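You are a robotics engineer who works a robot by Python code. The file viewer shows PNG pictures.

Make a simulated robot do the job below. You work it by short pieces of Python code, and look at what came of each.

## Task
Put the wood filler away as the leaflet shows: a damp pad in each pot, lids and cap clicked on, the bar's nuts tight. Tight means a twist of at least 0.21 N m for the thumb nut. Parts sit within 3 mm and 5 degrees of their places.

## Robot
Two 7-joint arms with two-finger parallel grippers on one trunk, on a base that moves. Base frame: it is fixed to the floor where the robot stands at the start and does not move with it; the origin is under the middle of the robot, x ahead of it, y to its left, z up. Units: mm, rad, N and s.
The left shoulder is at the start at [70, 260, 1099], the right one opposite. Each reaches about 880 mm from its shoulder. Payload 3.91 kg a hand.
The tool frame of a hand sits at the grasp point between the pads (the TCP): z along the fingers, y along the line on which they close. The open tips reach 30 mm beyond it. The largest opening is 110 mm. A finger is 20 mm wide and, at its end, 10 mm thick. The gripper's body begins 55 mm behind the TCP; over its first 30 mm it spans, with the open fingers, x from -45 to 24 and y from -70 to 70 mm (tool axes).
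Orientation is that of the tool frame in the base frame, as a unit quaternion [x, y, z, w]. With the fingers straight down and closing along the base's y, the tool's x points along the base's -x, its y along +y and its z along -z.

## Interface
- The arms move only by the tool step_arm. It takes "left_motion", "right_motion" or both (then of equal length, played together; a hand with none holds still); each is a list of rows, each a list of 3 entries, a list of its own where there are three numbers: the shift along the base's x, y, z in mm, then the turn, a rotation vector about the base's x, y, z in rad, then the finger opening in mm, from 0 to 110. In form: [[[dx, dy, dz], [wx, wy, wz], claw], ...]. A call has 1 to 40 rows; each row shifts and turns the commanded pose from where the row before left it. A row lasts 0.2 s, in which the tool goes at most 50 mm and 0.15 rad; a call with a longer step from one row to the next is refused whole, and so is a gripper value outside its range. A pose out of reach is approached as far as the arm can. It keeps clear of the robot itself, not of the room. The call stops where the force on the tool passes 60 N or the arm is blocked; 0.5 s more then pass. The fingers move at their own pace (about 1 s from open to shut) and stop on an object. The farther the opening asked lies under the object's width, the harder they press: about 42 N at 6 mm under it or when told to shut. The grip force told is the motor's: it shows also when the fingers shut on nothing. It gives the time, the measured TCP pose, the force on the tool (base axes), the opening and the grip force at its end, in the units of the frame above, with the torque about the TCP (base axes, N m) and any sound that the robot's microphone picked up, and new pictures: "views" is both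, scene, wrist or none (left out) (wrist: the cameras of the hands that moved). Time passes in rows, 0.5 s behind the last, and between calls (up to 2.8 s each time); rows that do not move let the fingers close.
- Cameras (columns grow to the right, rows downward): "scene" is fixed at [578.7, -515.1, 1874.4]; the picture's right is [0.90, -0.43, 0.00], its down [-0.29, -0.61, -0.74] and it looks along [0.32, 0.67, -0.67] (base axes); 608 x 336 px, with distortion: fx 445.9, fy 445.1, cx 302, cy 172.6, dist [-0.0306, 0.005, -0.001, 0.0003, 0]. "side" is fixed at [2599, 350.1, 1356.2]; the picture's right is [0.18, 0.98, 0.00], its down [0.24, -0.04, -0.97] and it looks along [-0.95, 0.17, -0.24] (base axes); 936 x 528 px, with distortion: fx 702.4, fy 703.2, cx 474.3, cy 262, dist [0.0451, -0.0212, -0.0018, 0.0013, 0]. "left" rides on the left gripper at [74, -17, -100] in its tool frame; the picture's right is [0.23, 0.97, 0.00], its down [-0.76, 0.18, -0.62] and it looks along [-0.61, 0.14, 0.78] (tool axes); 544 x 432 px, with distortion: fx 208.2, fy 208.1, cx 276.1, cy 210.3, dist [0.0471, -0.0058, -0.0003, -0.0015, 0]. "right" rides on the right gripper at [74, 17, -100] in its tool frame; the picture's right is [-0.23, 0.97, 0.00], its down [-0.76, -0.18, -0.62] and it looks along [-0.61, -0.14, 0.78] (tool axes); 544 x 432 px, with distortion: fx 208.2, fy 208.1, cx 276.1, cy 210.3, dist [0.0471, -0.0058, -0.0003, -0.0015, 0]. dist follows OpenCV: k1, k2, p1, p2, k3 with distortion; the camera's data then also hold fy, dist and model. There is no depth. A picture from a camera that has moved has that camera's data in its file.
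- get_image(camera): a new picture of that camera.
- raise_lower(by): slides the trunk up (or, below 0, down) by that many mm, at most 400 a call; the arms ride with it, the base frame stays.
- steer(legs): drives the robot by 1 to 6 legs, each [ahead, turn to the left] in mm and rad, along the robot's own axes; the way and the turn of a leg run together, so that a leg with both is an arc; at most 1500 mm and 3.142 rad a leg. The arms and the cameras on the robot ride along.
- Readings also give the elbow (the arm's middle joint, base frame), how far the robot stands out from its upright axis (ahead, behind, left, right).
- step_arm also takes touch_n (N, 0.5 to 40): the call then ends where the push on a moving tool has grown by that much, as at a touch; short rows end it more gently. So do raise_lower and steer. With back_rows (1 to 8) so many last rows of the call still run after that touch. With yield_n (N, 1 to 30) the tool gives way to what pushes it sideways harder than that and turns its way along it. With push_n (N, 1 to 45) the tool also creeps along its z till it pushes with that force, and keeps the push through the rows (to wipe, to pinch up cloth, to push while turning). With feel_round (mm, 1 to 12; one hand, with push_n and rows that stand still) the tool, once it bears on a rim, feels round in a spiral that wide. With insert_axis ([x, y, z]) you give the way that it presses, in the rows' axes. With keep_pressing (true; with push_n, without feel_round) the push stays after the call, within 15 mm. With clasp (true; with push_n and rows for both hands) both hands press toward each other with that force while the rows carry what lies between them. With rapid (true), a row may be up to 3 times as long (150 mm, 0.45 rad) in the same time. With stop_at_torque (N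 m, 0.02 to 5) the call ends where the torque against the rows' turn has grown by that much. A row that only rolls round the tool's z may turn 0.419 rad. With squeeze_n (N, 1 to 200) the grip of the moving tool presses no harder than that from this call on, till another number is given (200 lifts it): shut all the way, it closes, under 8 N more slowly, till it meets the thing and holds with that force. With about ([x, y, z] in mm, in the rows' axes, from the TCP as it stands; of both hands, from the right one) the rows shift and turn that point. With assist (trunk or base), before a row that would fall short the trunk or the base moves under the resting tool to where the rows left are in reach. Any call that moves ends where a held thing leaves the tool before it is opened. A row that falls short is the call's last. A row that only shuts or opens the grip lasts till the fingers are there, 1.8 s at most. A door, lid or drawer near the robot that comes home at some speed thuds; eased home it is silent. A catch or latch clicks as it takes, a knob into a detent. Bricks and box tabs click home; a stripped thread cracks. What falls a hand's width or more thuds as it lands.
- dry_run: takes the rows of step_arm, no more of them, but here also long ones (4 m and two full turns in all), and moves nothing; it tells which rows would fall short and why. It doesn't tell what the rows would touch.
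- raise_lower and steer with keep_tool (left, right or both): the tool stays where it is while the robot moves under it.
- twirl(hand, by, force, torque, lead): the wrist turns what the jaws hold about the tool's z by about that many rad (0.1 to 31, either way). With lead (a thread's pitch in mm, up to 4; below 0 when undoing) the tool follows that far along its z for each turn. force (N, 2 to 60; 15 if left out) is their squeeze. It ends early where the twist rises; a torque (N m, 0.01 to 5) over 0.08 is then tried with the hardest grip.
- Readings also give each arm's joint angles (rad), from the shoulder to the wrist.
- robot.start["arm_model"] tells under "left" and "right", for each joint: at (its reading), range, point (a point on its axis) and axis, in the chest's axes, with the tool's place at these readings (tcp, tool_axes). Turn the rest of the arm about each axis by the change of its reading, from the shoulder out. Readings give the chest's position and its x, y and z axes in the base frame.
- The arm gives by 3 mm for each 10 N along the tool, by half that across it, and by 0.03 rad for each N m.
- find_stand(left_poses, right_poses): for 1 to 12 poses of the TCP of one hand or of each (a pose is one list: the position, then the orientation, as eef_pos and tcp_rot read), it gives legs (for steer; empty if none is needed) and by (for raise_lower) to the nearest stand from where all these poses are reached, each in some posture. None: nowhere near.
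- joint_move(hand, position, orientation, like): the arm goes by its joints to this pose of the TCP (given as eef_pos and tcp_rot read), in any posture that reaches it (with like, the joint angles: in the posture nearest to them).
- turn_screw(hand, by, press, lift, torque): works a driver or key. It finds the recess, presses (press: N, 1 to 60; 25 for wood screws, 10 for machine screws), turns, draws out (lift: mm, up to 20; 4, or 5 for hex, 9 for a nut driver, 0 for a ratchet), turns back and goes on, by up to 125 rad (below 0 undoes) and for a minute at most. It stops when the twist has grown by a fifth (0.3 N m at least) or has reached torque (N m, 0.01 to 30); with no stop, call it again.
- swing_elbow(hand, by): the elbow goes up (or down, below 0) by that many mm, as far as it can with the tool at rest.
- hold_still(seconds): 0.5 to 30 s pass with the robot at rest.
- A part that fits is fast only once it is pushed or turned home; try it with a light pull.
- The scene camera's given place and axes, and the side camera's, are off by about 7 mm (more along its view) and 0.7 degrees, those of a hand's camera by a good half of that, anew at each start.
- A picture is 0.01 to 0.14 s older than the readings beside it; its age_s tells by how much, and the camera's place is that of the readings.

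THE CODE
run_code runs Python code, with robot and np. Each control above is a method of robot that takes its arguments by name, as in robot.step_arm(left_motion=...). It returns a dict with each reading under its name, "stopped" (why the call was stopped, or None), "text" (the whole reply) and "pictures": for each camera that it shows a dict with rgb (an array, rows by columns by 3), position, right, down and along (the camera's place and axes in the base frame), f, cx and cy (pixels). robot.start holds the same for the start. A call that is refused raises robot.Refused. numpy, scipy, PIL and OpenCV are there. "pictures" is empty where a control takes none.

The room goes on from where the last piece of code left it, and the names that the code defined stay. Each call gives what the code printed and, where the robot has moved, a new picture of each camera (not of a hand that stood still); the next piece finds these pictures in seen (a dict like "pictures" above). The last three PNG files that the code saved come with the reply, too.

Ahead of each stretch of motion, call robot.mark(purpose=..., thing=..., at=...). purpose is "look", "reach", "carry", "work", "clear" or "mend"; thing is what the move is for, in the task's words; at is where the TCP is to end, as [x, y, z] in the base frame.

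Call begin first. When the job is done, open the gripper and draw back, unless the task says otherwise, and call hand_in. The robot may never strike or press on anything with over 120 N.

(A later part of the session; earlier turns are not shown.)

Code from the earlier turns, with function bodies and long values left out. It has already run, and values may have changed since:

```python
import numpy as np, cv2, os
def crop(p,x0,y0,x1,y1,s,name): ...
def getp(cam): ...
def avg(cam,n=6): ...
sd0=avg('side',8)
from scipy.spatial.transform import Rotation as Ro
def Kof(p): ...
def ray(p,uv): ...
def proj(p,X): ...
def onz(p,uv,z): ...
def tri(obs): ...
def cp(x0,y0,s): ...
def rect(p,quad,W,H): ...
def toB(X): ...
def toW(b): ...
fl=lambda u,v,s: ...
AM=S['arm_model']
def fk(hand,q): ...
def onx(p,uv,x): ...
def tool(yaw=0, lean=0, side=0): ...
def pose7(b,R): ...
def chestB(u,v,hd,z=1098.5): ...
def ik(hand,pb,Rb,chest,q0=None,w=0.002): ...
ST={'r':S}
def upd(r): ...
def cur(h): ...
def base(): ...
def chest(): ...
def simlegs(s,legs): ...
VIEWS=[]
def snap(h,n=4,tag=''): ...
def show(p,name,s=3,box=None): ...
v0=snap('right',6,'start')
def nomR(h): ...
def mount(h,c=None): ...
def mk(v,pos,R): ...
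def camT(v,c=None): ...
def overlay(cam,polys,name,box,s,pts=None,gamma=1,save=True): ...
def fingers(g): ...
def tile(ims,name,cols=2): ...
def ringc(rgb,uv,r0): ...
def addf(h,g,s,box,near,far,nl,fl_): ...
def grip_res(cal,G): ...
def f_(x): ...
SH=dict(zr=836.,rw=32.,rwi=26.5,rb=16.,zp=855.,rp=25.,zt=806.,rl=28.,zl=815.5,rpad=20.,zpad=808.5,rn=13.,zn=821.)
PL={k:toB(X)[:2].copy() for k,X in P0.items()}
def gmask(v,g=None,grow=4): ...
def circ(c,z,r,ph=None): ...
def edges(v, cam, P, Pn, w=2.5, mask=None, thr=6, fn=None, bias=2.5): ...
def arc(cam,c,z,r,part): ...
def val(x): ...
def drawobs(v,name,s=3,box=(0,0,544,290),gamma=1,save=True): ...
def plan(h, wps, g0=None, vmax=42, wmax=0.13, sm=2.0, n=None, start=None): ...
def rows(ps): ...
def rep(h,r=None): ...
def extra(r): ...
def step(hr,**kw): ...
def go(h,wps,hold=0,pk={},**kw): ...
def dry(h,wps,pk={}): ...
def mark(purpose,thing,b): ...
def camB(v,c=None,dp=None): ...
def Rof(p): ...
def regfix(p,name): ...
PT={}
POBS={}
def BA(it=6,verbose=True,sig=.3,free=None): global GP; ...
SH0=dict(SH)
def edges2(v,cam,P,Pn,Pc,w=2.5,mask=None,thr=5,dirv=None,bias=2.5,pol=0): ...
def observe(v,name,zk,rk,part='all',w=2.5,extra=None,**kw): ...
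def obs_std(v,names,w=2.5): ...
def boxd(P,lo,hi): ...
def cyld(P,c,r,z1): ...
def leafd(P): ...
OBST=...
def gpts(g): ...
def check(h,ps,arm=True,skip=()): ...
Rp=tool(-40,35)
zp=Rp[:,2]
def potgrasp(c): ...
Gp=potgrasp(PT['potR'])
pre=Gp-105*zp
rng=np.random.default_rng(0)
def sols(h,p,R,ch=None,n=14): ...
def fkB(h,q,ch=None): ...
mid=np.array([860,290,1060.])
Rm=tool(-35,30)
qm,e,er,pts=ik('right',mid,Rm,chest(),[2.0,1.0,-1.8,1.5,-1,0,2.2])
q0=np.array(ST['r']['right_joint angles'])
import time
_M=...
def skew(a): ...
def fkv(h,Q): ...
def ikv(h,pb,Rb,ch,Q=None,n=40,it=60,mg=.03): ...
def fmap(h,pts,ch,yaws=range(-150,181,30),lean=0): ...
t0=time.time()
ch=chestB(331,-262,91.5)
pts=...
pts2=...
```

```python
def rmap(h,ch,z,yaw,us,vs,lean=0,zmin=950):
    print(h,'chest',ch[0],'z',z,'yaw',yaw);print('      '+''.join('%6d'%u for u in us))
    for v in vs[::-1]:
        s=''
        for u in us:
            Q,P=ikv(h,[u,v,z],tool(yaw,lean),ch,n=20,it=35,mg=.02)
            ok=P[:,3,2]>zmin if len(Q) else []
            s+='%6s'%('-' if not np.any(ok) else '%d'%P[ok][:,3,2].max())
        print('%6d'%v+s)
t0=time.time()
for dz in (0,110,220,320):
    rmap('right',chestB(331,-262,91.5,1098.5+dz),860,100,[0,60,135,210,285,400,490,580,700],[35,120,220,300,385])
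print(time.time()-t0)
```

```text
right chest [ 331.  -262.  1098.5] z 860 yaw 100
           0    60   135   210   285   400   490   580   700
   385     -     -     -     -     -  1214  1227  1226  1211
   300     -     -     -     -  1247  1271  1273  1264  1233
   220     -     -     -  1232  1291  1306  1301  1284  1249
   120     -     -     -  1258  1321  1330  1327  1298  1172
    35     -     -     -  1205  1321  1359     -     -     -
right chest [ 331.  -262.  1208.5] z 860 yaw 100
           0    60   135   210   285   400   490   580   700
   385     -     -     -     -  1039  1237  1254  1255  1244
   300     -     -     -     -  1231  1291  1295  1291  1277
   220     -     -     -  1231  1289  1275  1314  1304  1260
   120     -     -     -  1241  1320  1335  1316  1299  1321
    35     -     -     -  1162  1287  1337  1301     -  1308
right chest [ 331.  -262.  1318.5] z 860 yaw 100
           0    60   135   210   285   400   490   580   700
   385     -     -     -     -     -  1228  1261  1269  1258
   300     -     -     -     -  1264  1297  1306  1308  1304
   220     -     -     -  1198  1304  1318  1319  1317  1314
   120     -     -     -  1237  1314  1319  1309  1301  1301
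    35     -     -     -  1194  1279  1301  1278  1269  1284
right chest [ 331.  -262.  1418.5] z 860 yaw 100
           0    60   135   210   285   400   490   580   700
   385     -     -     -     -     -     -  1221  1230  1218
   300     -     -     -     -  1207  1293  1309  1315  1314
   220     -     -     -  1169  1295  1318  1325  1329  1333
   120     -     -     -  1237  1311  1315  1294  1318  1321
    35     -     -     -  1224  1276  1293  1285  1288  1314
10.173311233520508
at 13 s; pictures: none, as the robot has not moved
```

```python
def margin(h,p,R,ch,zmin=1000,n=20,branch=1):
    Q,P=ikv(h,p,R,ch,n=n,it=35,mg=0.)
    if len(Q)==0: return -1,None
    rg=_M[h]['rg'];ok=P[:,3,2]>zmin
    if not ok.any(): return -1,None
    m=np.minimum(Q-rg[:,0],rg[:,1]-Q);m[:,3]=np.minimum(m[:,3],Q[:,3]-.45);m=m.min(1);m[~ok]=-1
    i=m.argmax();return m[i],Q[i]
R35=tool(60,35);z_=R35[:,2];h_=np.r_[z_[:2]/np.linalg.norm(z_[:2]),0]
KEY=dict(sL=([4,34,900],tool(90)),wO=([59,34,860],tool(90)),wOh=([59,34,940],tool(90)),wB=([57,103,930],tool(90)),wP=([284,35,865],tool(90)),sR=([339,36,905],tool(90)),potG=([489,44,865],tool(60)),potGh=([489,44,950],tool(60)),pad4=([579,76,835],tool(60)),lidG=([698,49,832],tool(60)),
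 pad1=([371,255,835],tool(60)),pad3=([583,274,835],tool(60)),potP=([78,217,865],tool(80)),kT=([450,385,915],tool(90)),kK=([569,379,915],tool(90)),red=(np.r_[PL['wR'],845]+5*h_-30*z_,R35))
print(' '*22+' '.join('%5s'%k for k in KEY))
for st in [(335,-370,125),(335,-400,135),(280,-380,120),(250,-380,115),(200,-350,110)]:
    for dz in (100,200):
        ch=chestB(*st,1098.5+dz)
        print('%-18s'%str(st),dz,' '.join('%5.2f'%margin('right',p,R,ch)[0] for p,R in KEY.values()))
```

```text
sL    wO   wOh    wB    wP    sR  potG potGh  pad4  lidG  pad1  pad3  potP    kT    kK   red
(335, -370, 125)   100  0.20  0.34  0.36  0.38  0.17 -1.00 -1.00 -1.00  0.06  0.19  0.30  0.33  0.37  0.24  0.08  0.01
(335, -370, 125)   200  0.20  0.32  0.35  0.39  0.36  0.17  0.13 -1.00  0.32  0.40  0.49  0.52  0.35  0.36  0.05  0.28
(335, -400, 135)   100  0.43  0.16  0.16  0.36  0.08 -1.00 -1.00 -1.00  0.13  0.28  0.36  0.69  0.37  0.23  0.41 -1.00
(335, -400, 135)   200  0.44  0.03  0.33  0.33  0.13  0.03  0.14 -1.00  0.35  0.48  0.47  0.63  0.40  0.28  0.39  0.22
(280, -380, 120)   100  0.23  0.27  0.34  0.42  0.15 -1.00 -1.00 -1.00  0.19  0.33  0.31  0.35  0.23  0.26  0.23  0.01
(280, -380, 120)   200  0.19  0.37  0.35  0.27  0.36  0.17  0.19  0.01  0.42  0.53  0.25  0.45  0.29  0.25  0.19  0.26
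(250, -380, 115)   100  0.14  0.35  0.32  0.40  0.16  0.01  0.04 -1.00  0.25  0.41  0.36  0.36  0.25  0.22  0.17  0.02
(250, -380, 115)   200  0.18  0.33  0.25  0.12  0.28  0.19  0.24  0.06  0.48  0.60  0.46  0.42  0.39  0.38  0.30  0.26
(200, -350, 110)   100  0.22  0.29  0.35  0.29  0.07 -1.00  0.00 -1.00  0.24  0.47  0.39  0.31  0.29  0.13  0.24 -1.00
(200, -350, 110)   200  0.14  0.29  0.28  0.37  0.29  0.12  0.23  0.03  0.50  0.66  0.41  0.47  0.40  0.24  0.37  0.20
at 13 s; pictures: none, as the robot has not moved
```

```python
print(' '*22+' '.join('%5s'%k for k in KEY))
for st in [(335,-405,123),(335,-405,127)]:
    for dz in (180,240):
        ch=chestB(*st,1098.5+dz)
        print('%-18s'%str(st),dz,' '.join('%5.2f'%margin('right',p,R,ch,n=30)[0] for p,R in KEY.values()))
ch=chest()
for p,yaw,lean in [([860,290,1060],-35,30),([880,320,1040],-30,20),([900,340,1030],-35,25),([900,340,1030],-25,15),([880,320,1040],-15,10),(pre,-40,35),(Gp,-40,35)]:
    m,q=margin('right',p,tool(yaw,lean),ch,n=60);print(p,yaw,lean,round(m,2),q, None if q is None else fkB('right',q)[2][3].round())
```

```text
sL    wO   wOh    wB    wP    sR  potG potGh  pad4  lidG  pad1  pad3  potP    kT    kK   red
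(335, -405, 123)   180  0.20  0.31  0.33  0.37  0.36  0.24  0.18  0.00  0.37  0.44  0.47  0.46  0.23  0.35  0.38  0.31
(335, -405, 123)   240  0.16  0.30  0.30  0.34  0.34  0.38  0.35  0.12  0.53  0.59  0.49  0.53  0.21  0.29  0.36  0.47
(335, -405, 127)   180  0.27  0.41  0.36  0.37  0.28  0.18  0.15 -1.00  0.35  0.43  0.24  0.53  0.33  0.37  0.37  0.26
(335, -405, 127)   240  0.26  0.40  0.39  0.43  0.43  0.32  0.32  0.09  0.51  0.58  0.45  0.61  0.30  0.38  0.32  0.43
[860, 290, 1060] -35 30 0.07 [-0.19  2.16  0.36  2.04 -1.27  0.05  2.94] [ 894.  -26. 1308.]
[880, 320, 1040] -30 20 0.18 [-0.39  2.14  0.46  1.76 -1.29  0.21  2.65] [ 895.   11. 1289.]
[900, 340, 1030] -35 25 0.22 [-0.35  2.27  0.19  1.76 -1.01  0.18  2.78] [ 870.   18. 1321.]
[900, 340, 1030] -25 15 0.3 [-0.44  2.26  0.27  1.59 -1.1   0.41  2.49] [ 870.   35. 1311.]
[880, 320, 1040] -15 10 0.29 [-0.4   2.28  0.27  1.61 -1.14  0.52  2.32] [ 865.   29. 1320.]
[969.79 418.61 947.13] -40 35 0.48 [ 1.96  0.13  1.93  1.47  0.83 -0.06 -2.52] [ 654.  245. 1232.]
[1008.51  464.74  861.12] -40 35 0.53 [ 1.72  1.05 -1.96  1.05 -0.94 -0.22  2.29] [ 895.  118. 1120.]
at 13 s; pictures: none, as the robot has not moved
```

```python
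def fam(h,p,R,ch=None,n=80):
    ch=chest() if ch is None else ch
    Q,P=ikv(h,p,R,ch,n=n,it=40,mg=0.)
    if len(Q)==0: return -1,None,None
    rg=_M[h]['rg'];ok=(Q[:,2]*(1 if h=='left' else -1)>0)&(Q[:,0]>.9)&(P[:,3,2]>1000)
    if not ok.any(): return -1,None,None
    m=np.minimum(Q-rg[:,0],rg[:,1]-Q).min(1);m[~ok]=-1;i=m.argmax();return round(m[i],2),Q[i],P[i,3].round()
for p,yaw,lean in [([860,290,1060],-35,30),([880,320,1040],-30,20),([900,340,1030],-25,15),([920,360,1020],-25,20),([930,370,1010],-35,30),([930,370,1010],-30,25),([940,380,990],-40,35),(pre,-40,35),(Gp,-40,35)]:
    print(p,yaw,lean,fam('right',p,tool(yaw,lean)))
```

```text
[860, 290, 1060] -35 30 (np.float64(0.01), array([ 2.85,  1.09, -2.55,  2.03, -1.45,  0.01,  2.92]), array([ 912.,  -15., 1274.]))
[880, 320, 1040] -30 20 (np.float64(0.04), array([ 2.66,  1.07, -2.48,  1.74, -1.42,  0.16,  2.62]), array([ 907.,   18., 1264.]))
[900, 340, 1030] -25 15 (np.float64(0.04), array([ 2.54,  1.04, -2.44,  1.52, -1.42,  0.25,  2.37]), array([ 899.,   43., 1259.]))
[920, 360, 1020] -25 20 (np.float64(0.11), array([ 2.49,  1.07, -2.41,  1.48, -1.35,  0.16,  2.33]), array([ 905.,   44., 1244.]))
[930, 370, 1010] -35 30 (np.float64(0.16), array([ 2.49,  1.12, -2.41,  1.61, -1.3 , -0.09,  2.58]), array([ 915.,   35., 1231.]))
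[930, 370, 1010] -30 25 (np.float64(0.16), array([ 2.47,  1.1 , -2.4 ,  1.52, -1.31,  0.03,  2.44]), array([ 911.,   41., 1233.]))
[940, 380, 990] -40 35 (np.float64(0.16), array([ 2.42,  1.13, -2.4 ,  1.64, -1.24, -0.23,  2.69]), array([ 916.,   42., 1220.]))
[969.79 418.61 947.13] -40 35 (np.float64(0.29), array([ 2.08,  1.14, -2.11,  1.4 , -1.18, -0.28,  2.49]), array([ 915.,   72., 1175.]))
[1008.51  464.74  861.12] -40 35 (np.float64(0.51), array([ 1.7 ,  1.05, -1.9 ,  1.04, -0.95, -0.24,  2.27]), array([ 895.,  117., 1116.]))
at 13 s; pictures: none, as the robot has not moved
```

```python
mid=np.array([925,365,1025.]);Rm=tool(-32,27)
m,qm,el=fam('right',mid,Rm,n=150);print(m,qm,el)
q0=np.array(ST['r']['right_joint angles']);mn=1e9
for a_ in np.linspace(0,1,25):
    p,R,pts=fkB('right',q0+(qm-q0)*a_);P=p+gpts(110)@R.T
    d={k:round(float(fn(P).min())) for k,fn in OBST.items() if fn(P).min()<90}
    if d: print(p.round(),d);mn=min(mn,min(d.values()))
if mn>40:
    mark('reach','red pot of wood filler',Gp)
    P7=pose7(mid,Rm)
    r=upd(robot.joint_move(hand='right',position=P7[:3],orientation=P7[3:],like=list(map(float,qm))));extra(r);rep('right');print(r['right_joint angles'],chest()[0])
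    v4=snap('right',5,'redpot')
    cam=camB(v4)
    overlay(cam,[circ(PT['potR'],SH['zp'],26),circ(PT['potR'],801,26),[PT['fin']],[PT['hanR']],[[900,521,801],[1100,521,801]]],'a.png',(100,0,460,260),4)
```

```text
0.13 [ 2.53  1.09 -2.44  1.58 -1.32  0.01  2.51] [ 910.   34. 1243.]
[ 627.  377. 1149.] {'wall': 82, 'post': 80}
[ 656.  385. 1142.] {'wall': 66, 'post': 66}
[ 686.  391. 1134.] {'wall': 57, 'post': 55}
[ 717.  395. 1124.] {'wall': 53, 'post': 44}
[ 747.  397. 1114.] {'wall': 54, 'post': 33}
[ 778.  397. 1102.] {'wall': 61, 'post': 27}
[ 808.  395. 1089.] {'wall': 75, 'post': 31}
[ 839.  391. 1074.] {'post': 50}
[ 868.  384. 1059.] {'post': 74}
at 13 s; pictures: none, as the robot has not moved
```

```python
def sweep(h,qm,g=110):
    q0=np.array(ST['r'][h+'_joint angles']);best={}
    for a_ in np.linspace(0,1,25):
        p,R,pts=fkB(h,q0+(qm-q0)*a_);P=p+gpts(g)@R.T
        for k,fn in OBST.items(): best[k]=min(best.get(k,1e9),round(float(fn(P).min())))
    return {k:v for k,v in best.items() if v<110}
for p,yaw,lean in [([930,310,1030],-30,20),([940,330,1040],-30,22),([950,320,1020],-30,20),([930,340,1060],-30,22),([950,340,1060],-30,22),([950,300,1010],-30,18)]:
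    m,qm,el=fam('right',p,tool(yaw,lean),n=120);print(p,yaw,lean,m,qm,None if qm is None else sweep('right',qm))
```

```text
[930, 310, 1030] -30 20 0.03 [ 2.7   1.15 -2.53  1.64 -1.44  0.13  2.44] {'wall': 94, 'post': 63}
[940, 330, 1040] -30 22 0.06 [ 2.65  1.12 -2.5   1.55 -1.41  0.12  2.4 ] {'wall': 77, 'post': 57}
[950, 320, 1020] -30 20 0.05 [ 2.64  1.15 -2.52  1.54 -1.41  0.12  2.36] {'wall': 78, 'post': 57}
[930, 340, 1060] -30 22 0.06 [ 2.65  1.06 -2.49  1.51 -1.41  0.16  2.41] {'wall': 73, 'post': 60}
[950, 340, 1060] -30 22 0.05 [ 2.63  1.07 -2.49  1.44 -1.42  0.16  2.33] {'wall': 66, 'post': 67}
[950, 300, 1010] -30 18 0.02 [ 2.69  1.19 -2.55  1.59 -1.45  0.12  2.37] {'wall': 93, 'post': 70}
at 13 s; pictures: none, as the robot has not moved
```

```python
mid=np.array([942,328,1040.]);Rm=tool(-30,22)
m,qm,el=fam('right',mid,Rm,n=200);print(m,qm,el,sweep('right',qm))
mark('reach','red pot of wood filler',Gp)
P7=pose7(mid,Rm)
r=upd(robot.joint_move(hand='right',position=P7[:3],orientation=P7[3:],like=list(map(float,qm))));extra(r);rep('right');print(r['right_joint angles'],chest()[0])
v4=snap('right',5,'redpot')
cam=camB(v4)
overlay(cam,[circ(PT['potR'],SH['zp'],26),circ(PT['potR'],801,26),[PT['fin']],[PT['hanR']],[[u,521,801] for u in range(800,1100,20)]],'a.png',(100,0,500,280),4)
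```

```text
0.05 [ 2.66  1.12 -2.51  1.55 -1.41  0.12  2.39] [ 917.   11. 1248.] {'wall': 78, 'post': 59}
right t 19.2 p [ 941.79  327.89 1040.3 ] yaw -30.25 z [10.75 18.7 ] F [-0.51  0.34 -0.6 ] M [ 0.    0.01 -0.01] w 110.3 gf 0.1
[2.646, 1.145, -2.463, 1.555, -1.438, 0.094, 2.389] [ 329.06 -180.44 1099.6 ]
at 19 s; pictures: scene, right, side, a.png
```

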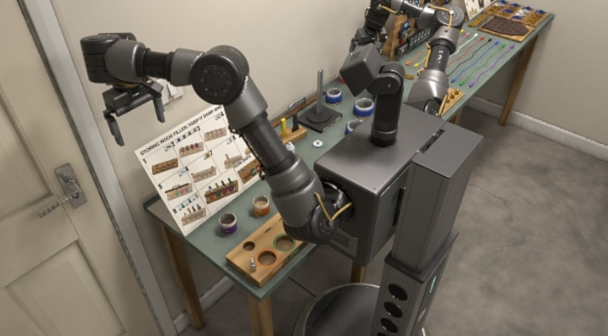

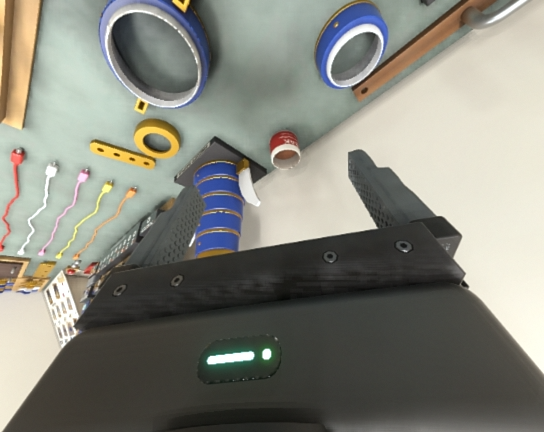

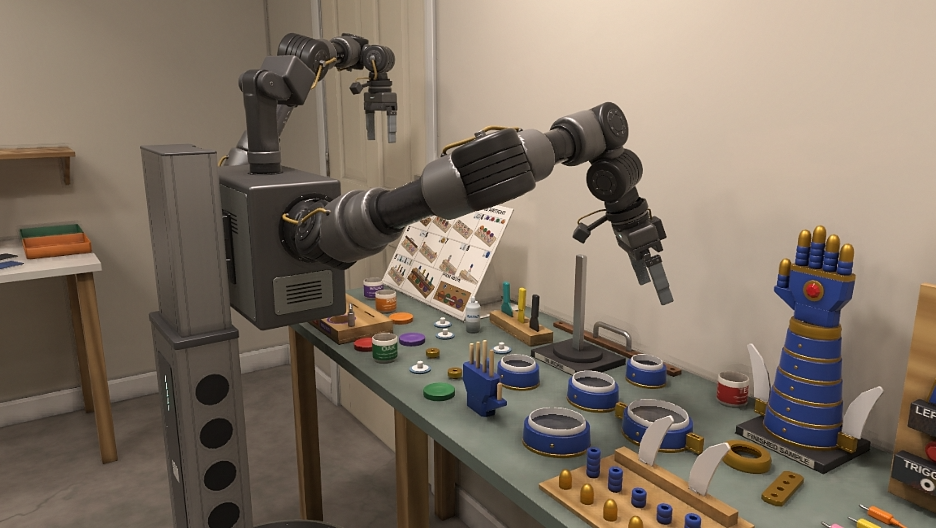

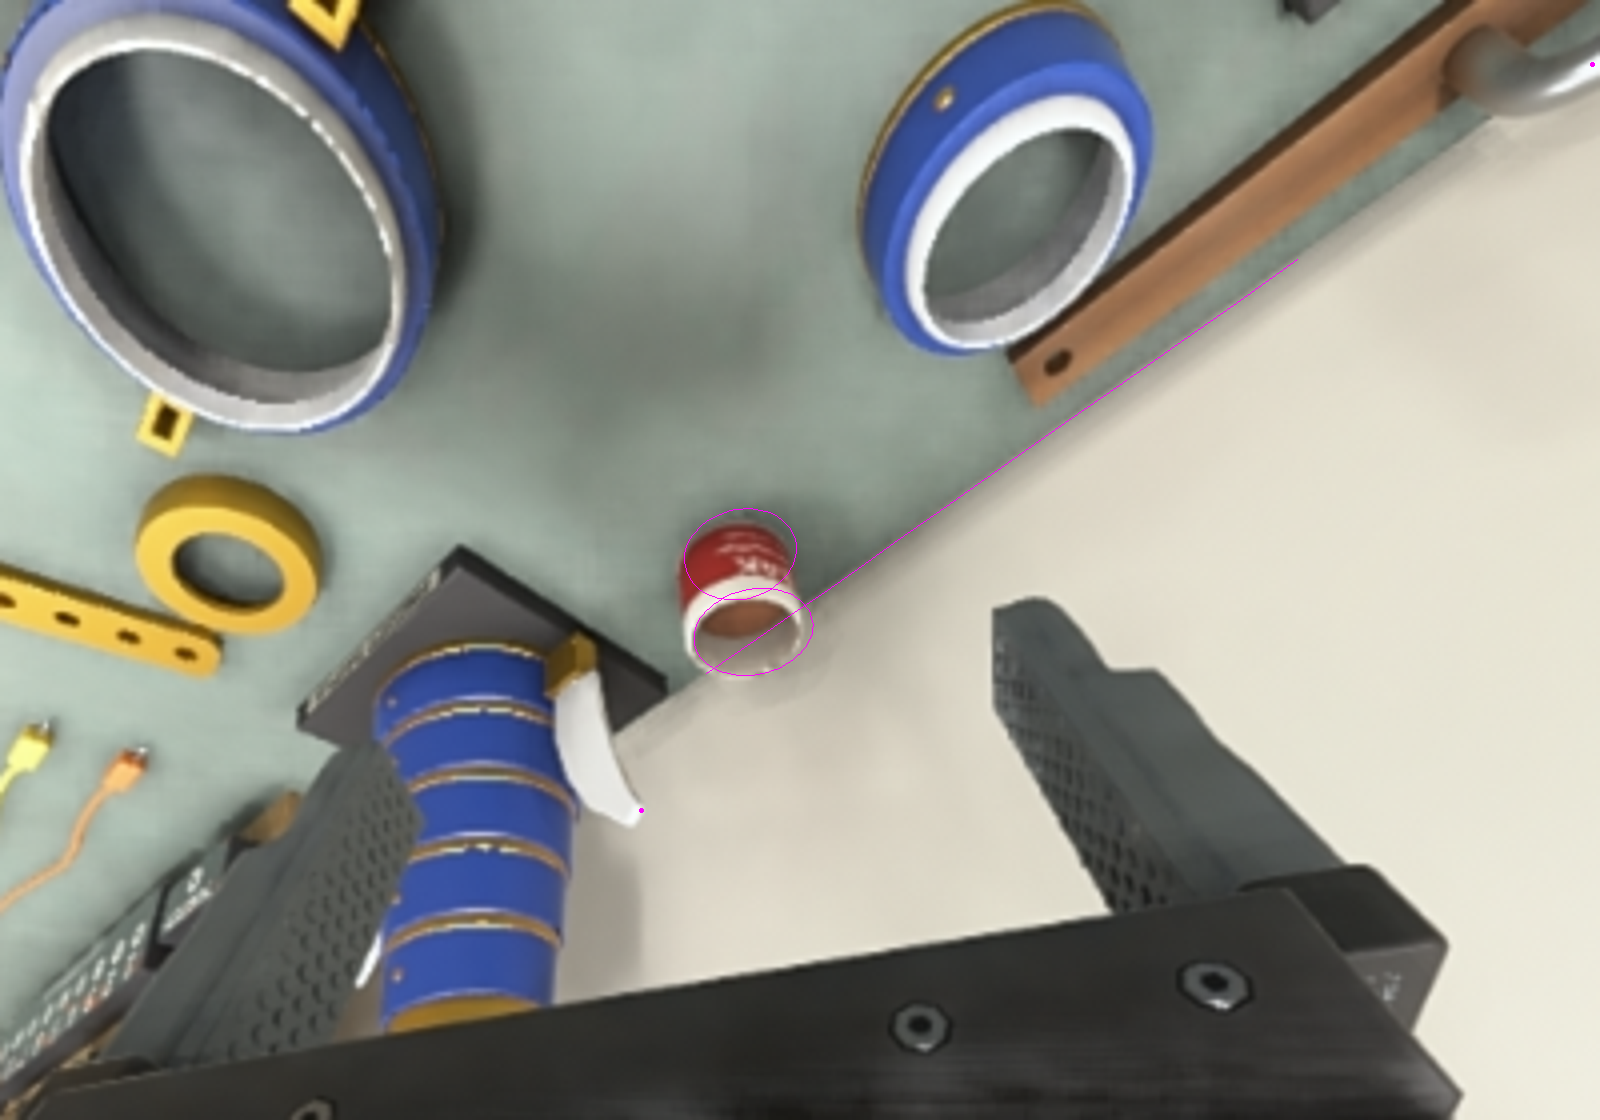

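```python
f=cp(100,0,4)
POBS[(v4['id'],'potR')]=(np.array(f(746,632)),.5);POBS[(v4['id'],'fin')]=(np.array(f(635,818)),.7)
BA(verbose=lambda k:k in(('pt','potR'),('pt','fin'),('sh','zp'),('cal','right')))
cam=camB(v4)
print('pot',onz(cam,f(746,632),SH['zp']),'barhole',onz(cam,f(1057,361),809),'bar corners',onz(cam,f(1036,405),809),onz(cam,f(1012,362),809),'wall',onz(cam,f(1200,335),801),onz(cam,f(660,705),801),onz(cam,f(1450,150),801))
OBST['fin']=lambda P:np.minimum(boxd(P,[1062,441,895],[1100,449,932]),boxd(P,[1076,438,800],[1110,452,900]))
Gp=potgrasp(onz(cam,f(746,632),SH['zp']));pre=Gp-75*zp
w1=[(pre,Rp,68)]
check('right',plan('right',w1+[(Gp,Rp,66)]));r=dry('right',w1+[(Gp,Rp,66)])
```

```text
('cal', 'right') [  0.97   3.15  -3.34 -11.42   5.92  -3.97] +- [0.49 0.28 0.83 1.24 2.48 1.5 ]
('sh', 'zp') [849.49] +- [1.62]
('pt', 'potR') [1018.29  471.87  848.47] +- [1.79 2.53 2.69]
('pt', 'fin') [1064.27  442.47  931.68] +- [2.22 2.35 2.21]
pot [1017.51  470.36  849.49] barhole [873.87 486.4  809.  ] bar corners [886.39 497.36 809.  ] [886.01 474.25 809.  ] wall [831.65 523.64 801.  ] [1115.23  520.25  801.  ] [758.2  520.47 801.  ]
{'wall': (13, 'hand', 8), 'fin': (17, 'hand', 8), 'gaunt': (51, 'hand', 8), 'rings': (33, 'hand', 8), 'table': (31, 'hand', 8)} ikerr 0.0 q [ 1.95  0.98 -2.46  1.12 -0.75 -0.06  2.52]
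elbow [ 884.11  125.53 1160.24] j5 [ 915.35  344.15 1082.35] j6 [ 939.62  377.47 1016.64] reach 601.7591965202614
8 rows; every row is in reach
at 19 s; pictures: scene, side
```

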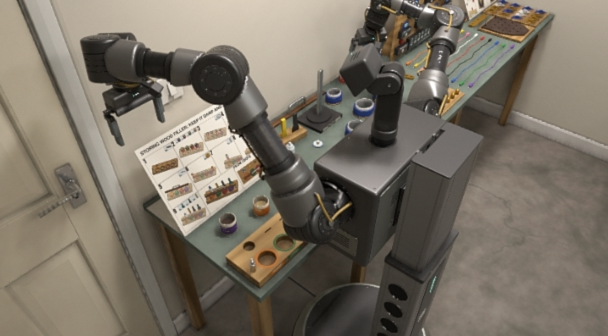

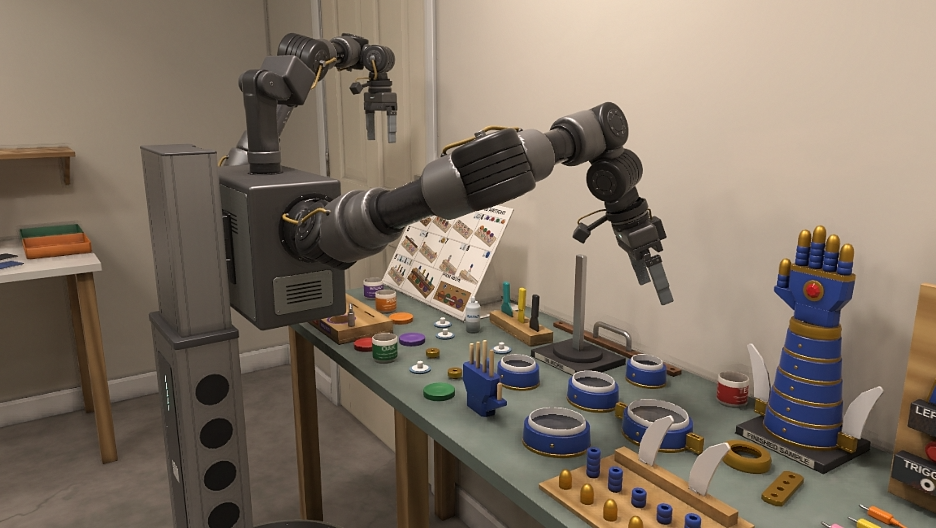

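```python
cam=camB(v0)
overlay(cam,[circ(PL[k],z,26.2) for k in('wO','wG') for z in(812,)]+[circ(PL['wB'],812,17.8)],'a.png',(380,0,544,120),8)
go('right',[(pre,Rp,68)],pk=dict(vmax=35))
v5=snap('right',5,'redpot pre');PL['potR']=onz(camB(v4),f(746,632),SH['zp'])[:2]
overlay(camB(v5),[circ(PL['potR'],SH['zp'],26),circ(PL['potR'],801,26),[PT['fin']]],'b.png',(160,60,400,270),5)
```

```text
right t 21.6 p [981.91 431.53 919.9 ] yaw -39.84 z [21.27 24.86] F [ 0.41 -0.07 -0.2 ] M [ 0.01 -0.02  0.01] w 68.3 gf 0.0
  >> None ["right joints allow a turn about the tool's z of: [0.524, -5.585]"]
at 22 s; pictures: scene, right, side, a.png, b.png
```

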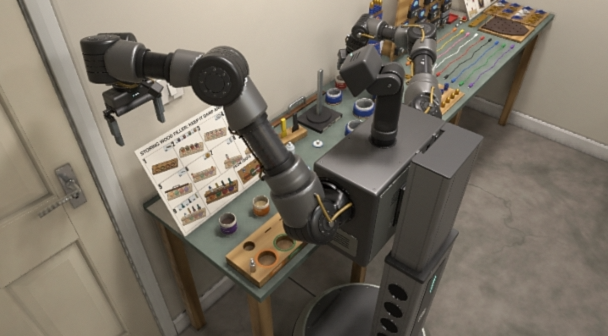

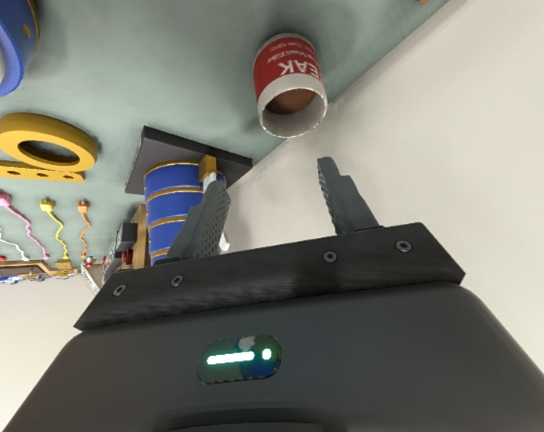

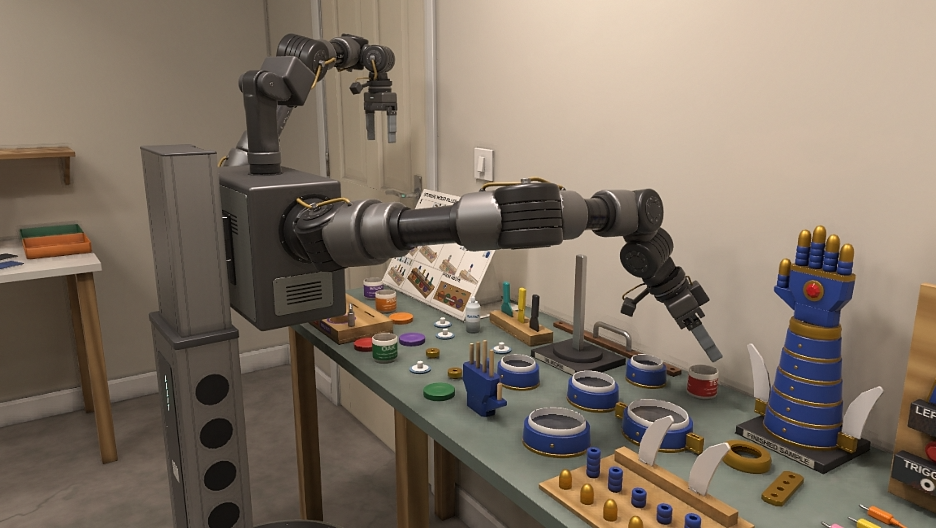

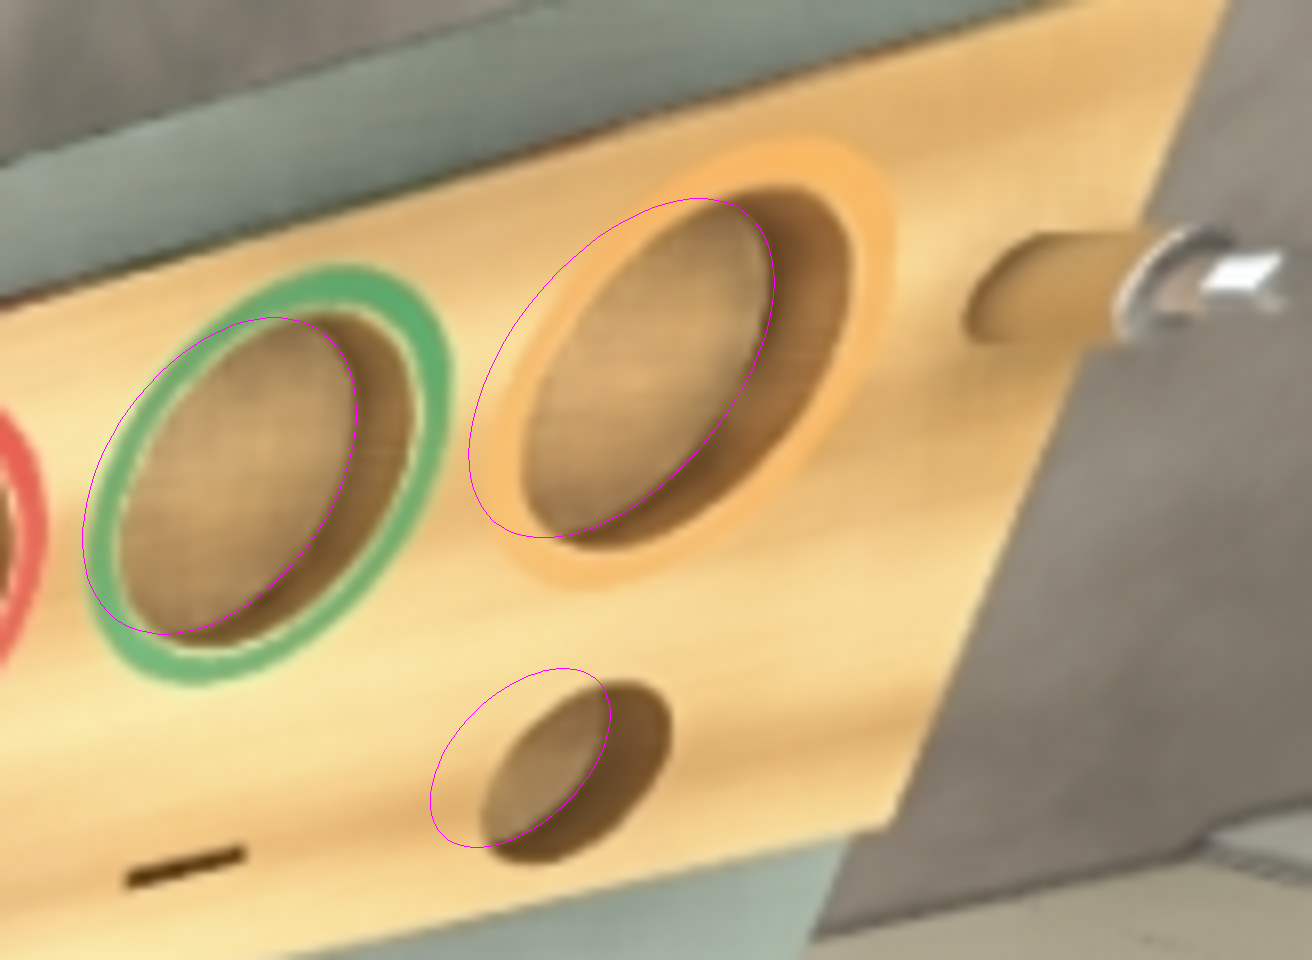

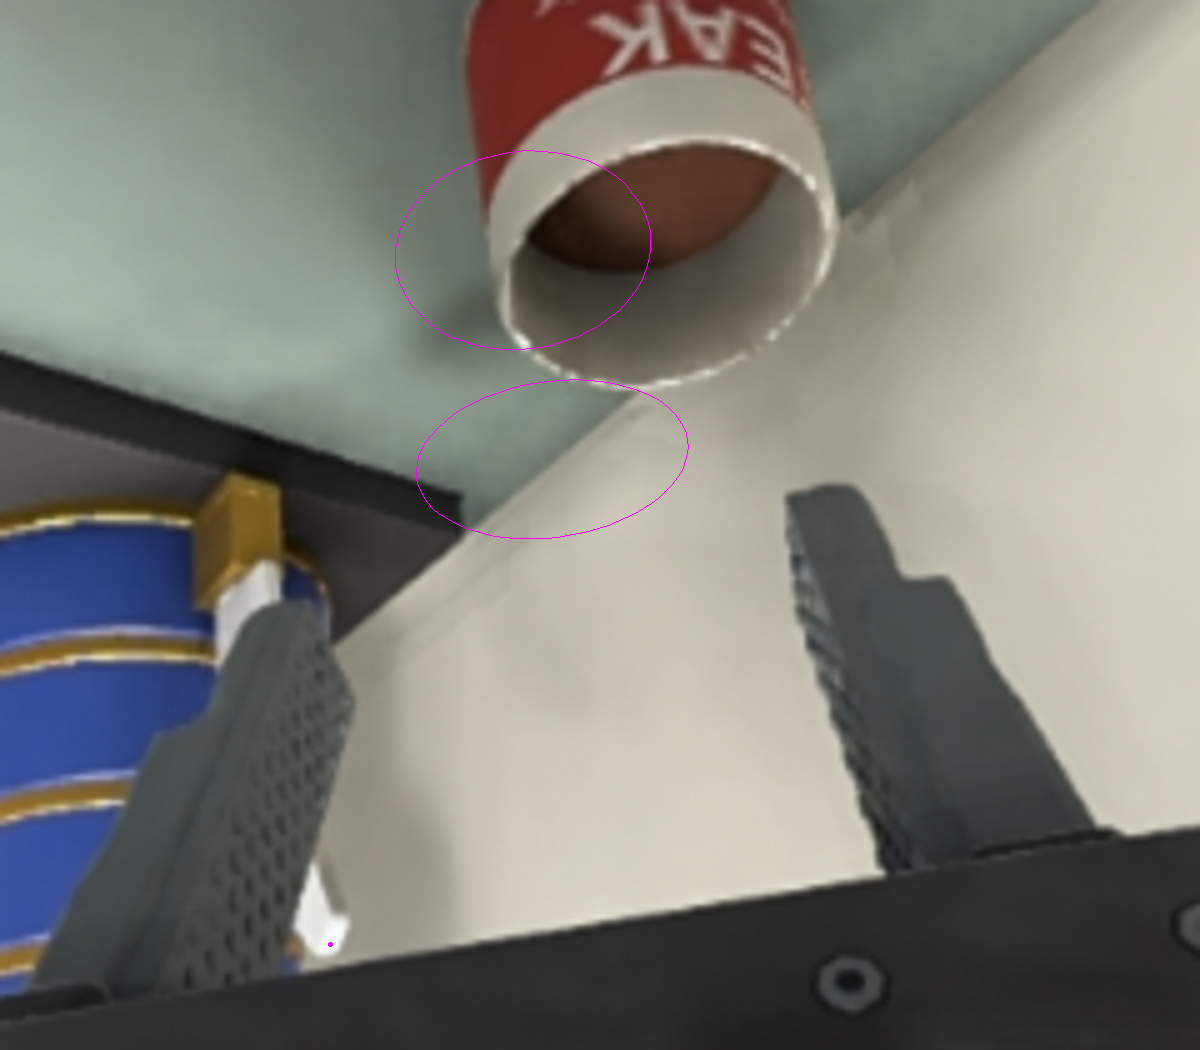

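```python
cam=camB(v5);f=cp(160,60,5)
PL['potR']=onz(cam,f(667,262),SH['zp'])[:2];print(PL['potR'])
sdn=avg('side',5);scn=avg('scene',5)
def diffim(a_,b_):
    x=a_['rgb'].astype(float);y=b_['rgb'].astype(float);y*=np.median(x,(0,1))/np.median(y,(0,1))
    return np.clip(np.abs(x-y)*3,0,255).astype(np.uint8)
show(diffim(sd0,sdn),'a.png',2,(260,200,936,528))
v5b=snap('right',3,'again');print(np.abs(v5b['rgb'].astype(int)-v5['rgb'])[30:140,250:330].mean());VIEWS.pop()
overlay(camB(v5),[circ(PL['potR'],SH['zp'],26),circ(PL['potR'],801,26)],'b.png',(230,15,350,150),8)
```

```text
[967.65 452.46]
0.5395075757575758
at 22 s; pictures: a.png, b.png
```

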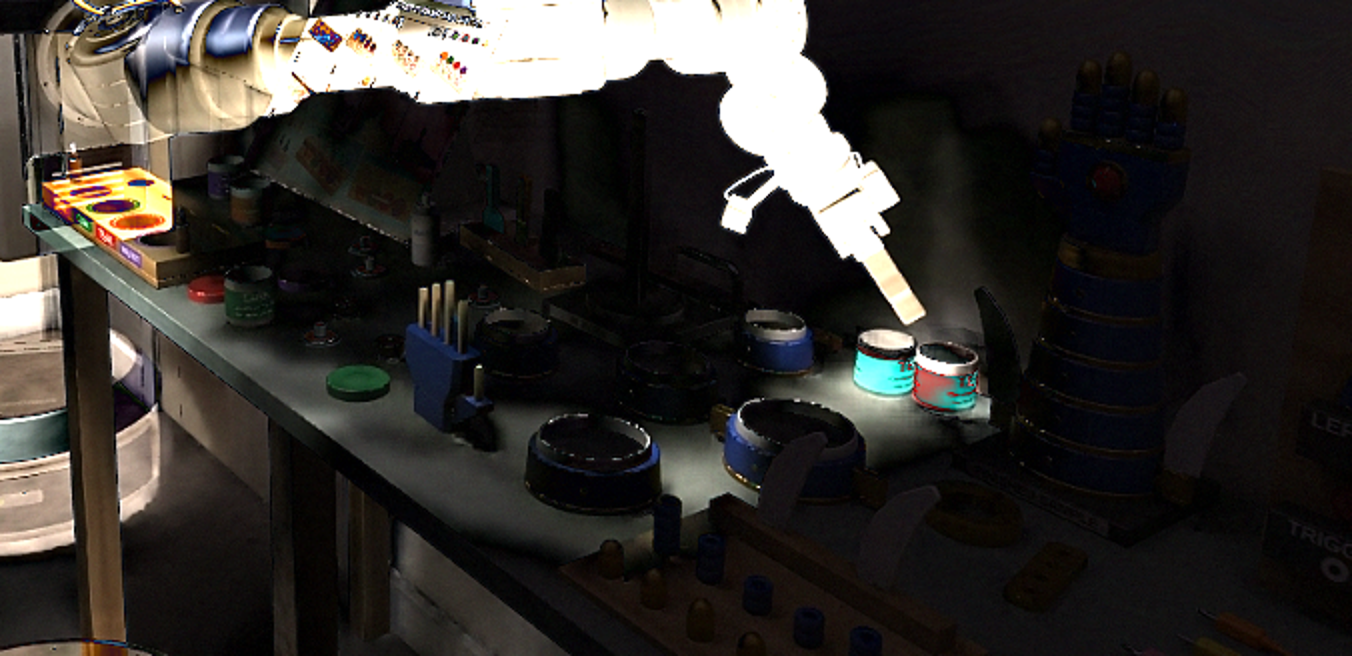

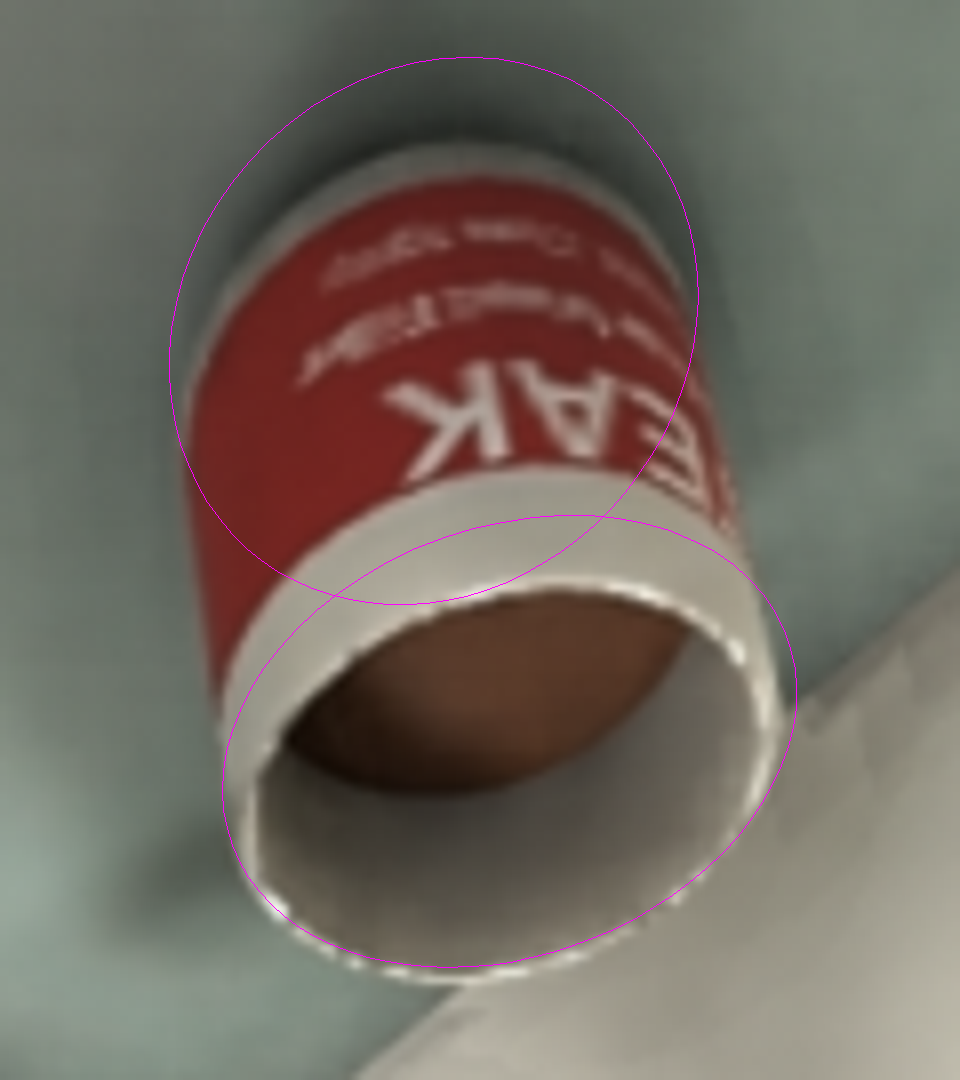

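```python
SH.update(rpi=23.,rp=25.,zlab=838.,zlab0=807.,zfill=826.,zb=803.);SH0.update(rpi=23.,rp=25.,zlab=838.,zlab0=807.,zfill=826.,zb=803.)
PL['potR']=np.array([970.,457.])
def obs_pot(v,k,w=3,fill=True):
    observe(v,k,'zp','rpi','near',w=w,dirv=(1,1,1))
    observe(v,k,'zlab','rp','near',w=w,dirv={'R':(-.5,-1,-1),'G':(-1,-.6,-1),'P':(-.7,-1,-.5),'O':(0,-.6,-1)}[k[3]])
    observe(v,k,'zlab0','rp','near',w=w,dirv={'R':(0,1,1),'G':(1,.3,1),'P':(.5,1,.1),'O':(-.3,.4,1)}[k[3]])
    if fill: observe(v,k,'zfill','rpi','far',w=w,dirv={'R':(.3,1,1),'G':(-.4,.2,1),'P':(.7,1,1),'O':(-1,-.5,.5)}[k[3]])
for i in range(4):
    obs_pot(v5,'potR',4 if i<2 else 2)
    observe(v5,'potR','zp','rpi','far',w=2,dirv=(1,1,1))
    BA(verbose=False,free=lambda k:k==('pl','potR') or k[0]=='sh' and k[1] in('rpi','zlab','zlab0','zfill'))
print(PL['potR'],SH)
drawobs(v5,'b.png',8,(230,15,350,150))
```

```text
[970.37 454.79] {'zr': 831.4670527354375, 'rw': 33.13348400184151, 'rwi': 26.264935413481002, 'rb': 17.82072924591733, 'zp': 849.4897669225006, 'rp': 25.0, 'zt': 802.7834286185714, 'rl': 30.516028654492455, 'zl': 809.1855850143986, 'rpad': 20.0, 'zpad': 806.6275515471004, 'rn': 14.166439384805829, 'zn': 814.7323069764378, 'rpw': 17.143541463327477, 'rpi': 23.27125857021548, 'zlab': 838.8925639886155, 'zlab0': 807.4083910128331, 'zfill': 826.8370013407795, 'zb': 803.0}
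at 22 s; pictures: b.png
```

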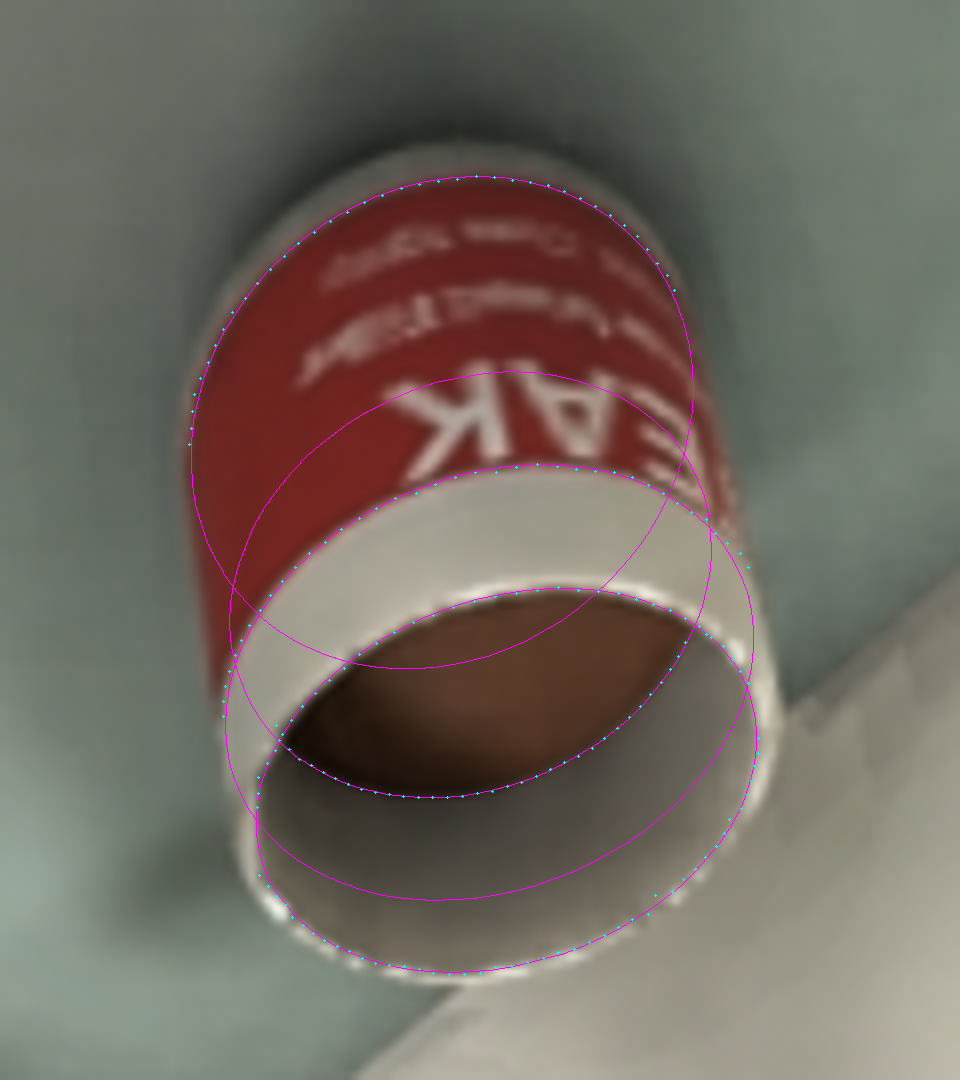

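```python
Rp=tool(-35,27);zp=Rp[:,2];hp=np.r_[zp[:2]/np.linalg.norm(zp[:2]),0]
Gp=np.r_[PL['potR'],SH['zp']-15]+4*hp-30*zp
w=[(Gp-42*zp,Rp,68,25),(Gp,Rp,68,20)]
check('right',plan('right',w));r=dry('right',w)
if 'every row' in r['text']:
    mark('reach','red pot of wood filler',Gp)
    go('right',w);print(Gp)
    v6=snap('right',4,'redpot grasp')
    overlay(camB(v6),[circ(PL['potR'],SH['zp'],SH['rpi']),circ(PL['potR'],SH['zlab0'],25)],'b.png',(190,70,370,250),6)
```

```text
{'wall': (30, 'hand', 6), 'fin': (35, 'hand', 0), 'rings': (33, 'hand', 4), 'table': (30, 'hand', 6)} ikerr 0.0 q [ 1.87  1.03 -2.15  1.16 -1.   -0.07  2.37]
elbow [ 890.4   118.41 1145.6 ] j5 [ 900.21  348.12 1101.13] j6 [ 915.38  376.21 1030.43] reach 585.8485852696111
6 rows; every row is in reach
right t 23.1 p [964.51 445.3  863.6 ] yaw -35.10 z [15.01 21.36] F [ 0.41 -0.07 -0.7 ] M [-0.02 -0.01 -0.01] w 68.3 gf 0.1
  >> None ["right joints allow a turn about the tool's z of: [0.698, -5.411]"]
[964.85 446.91 861.22]
at 23 s; pictures: scene, right, side, b.png
```

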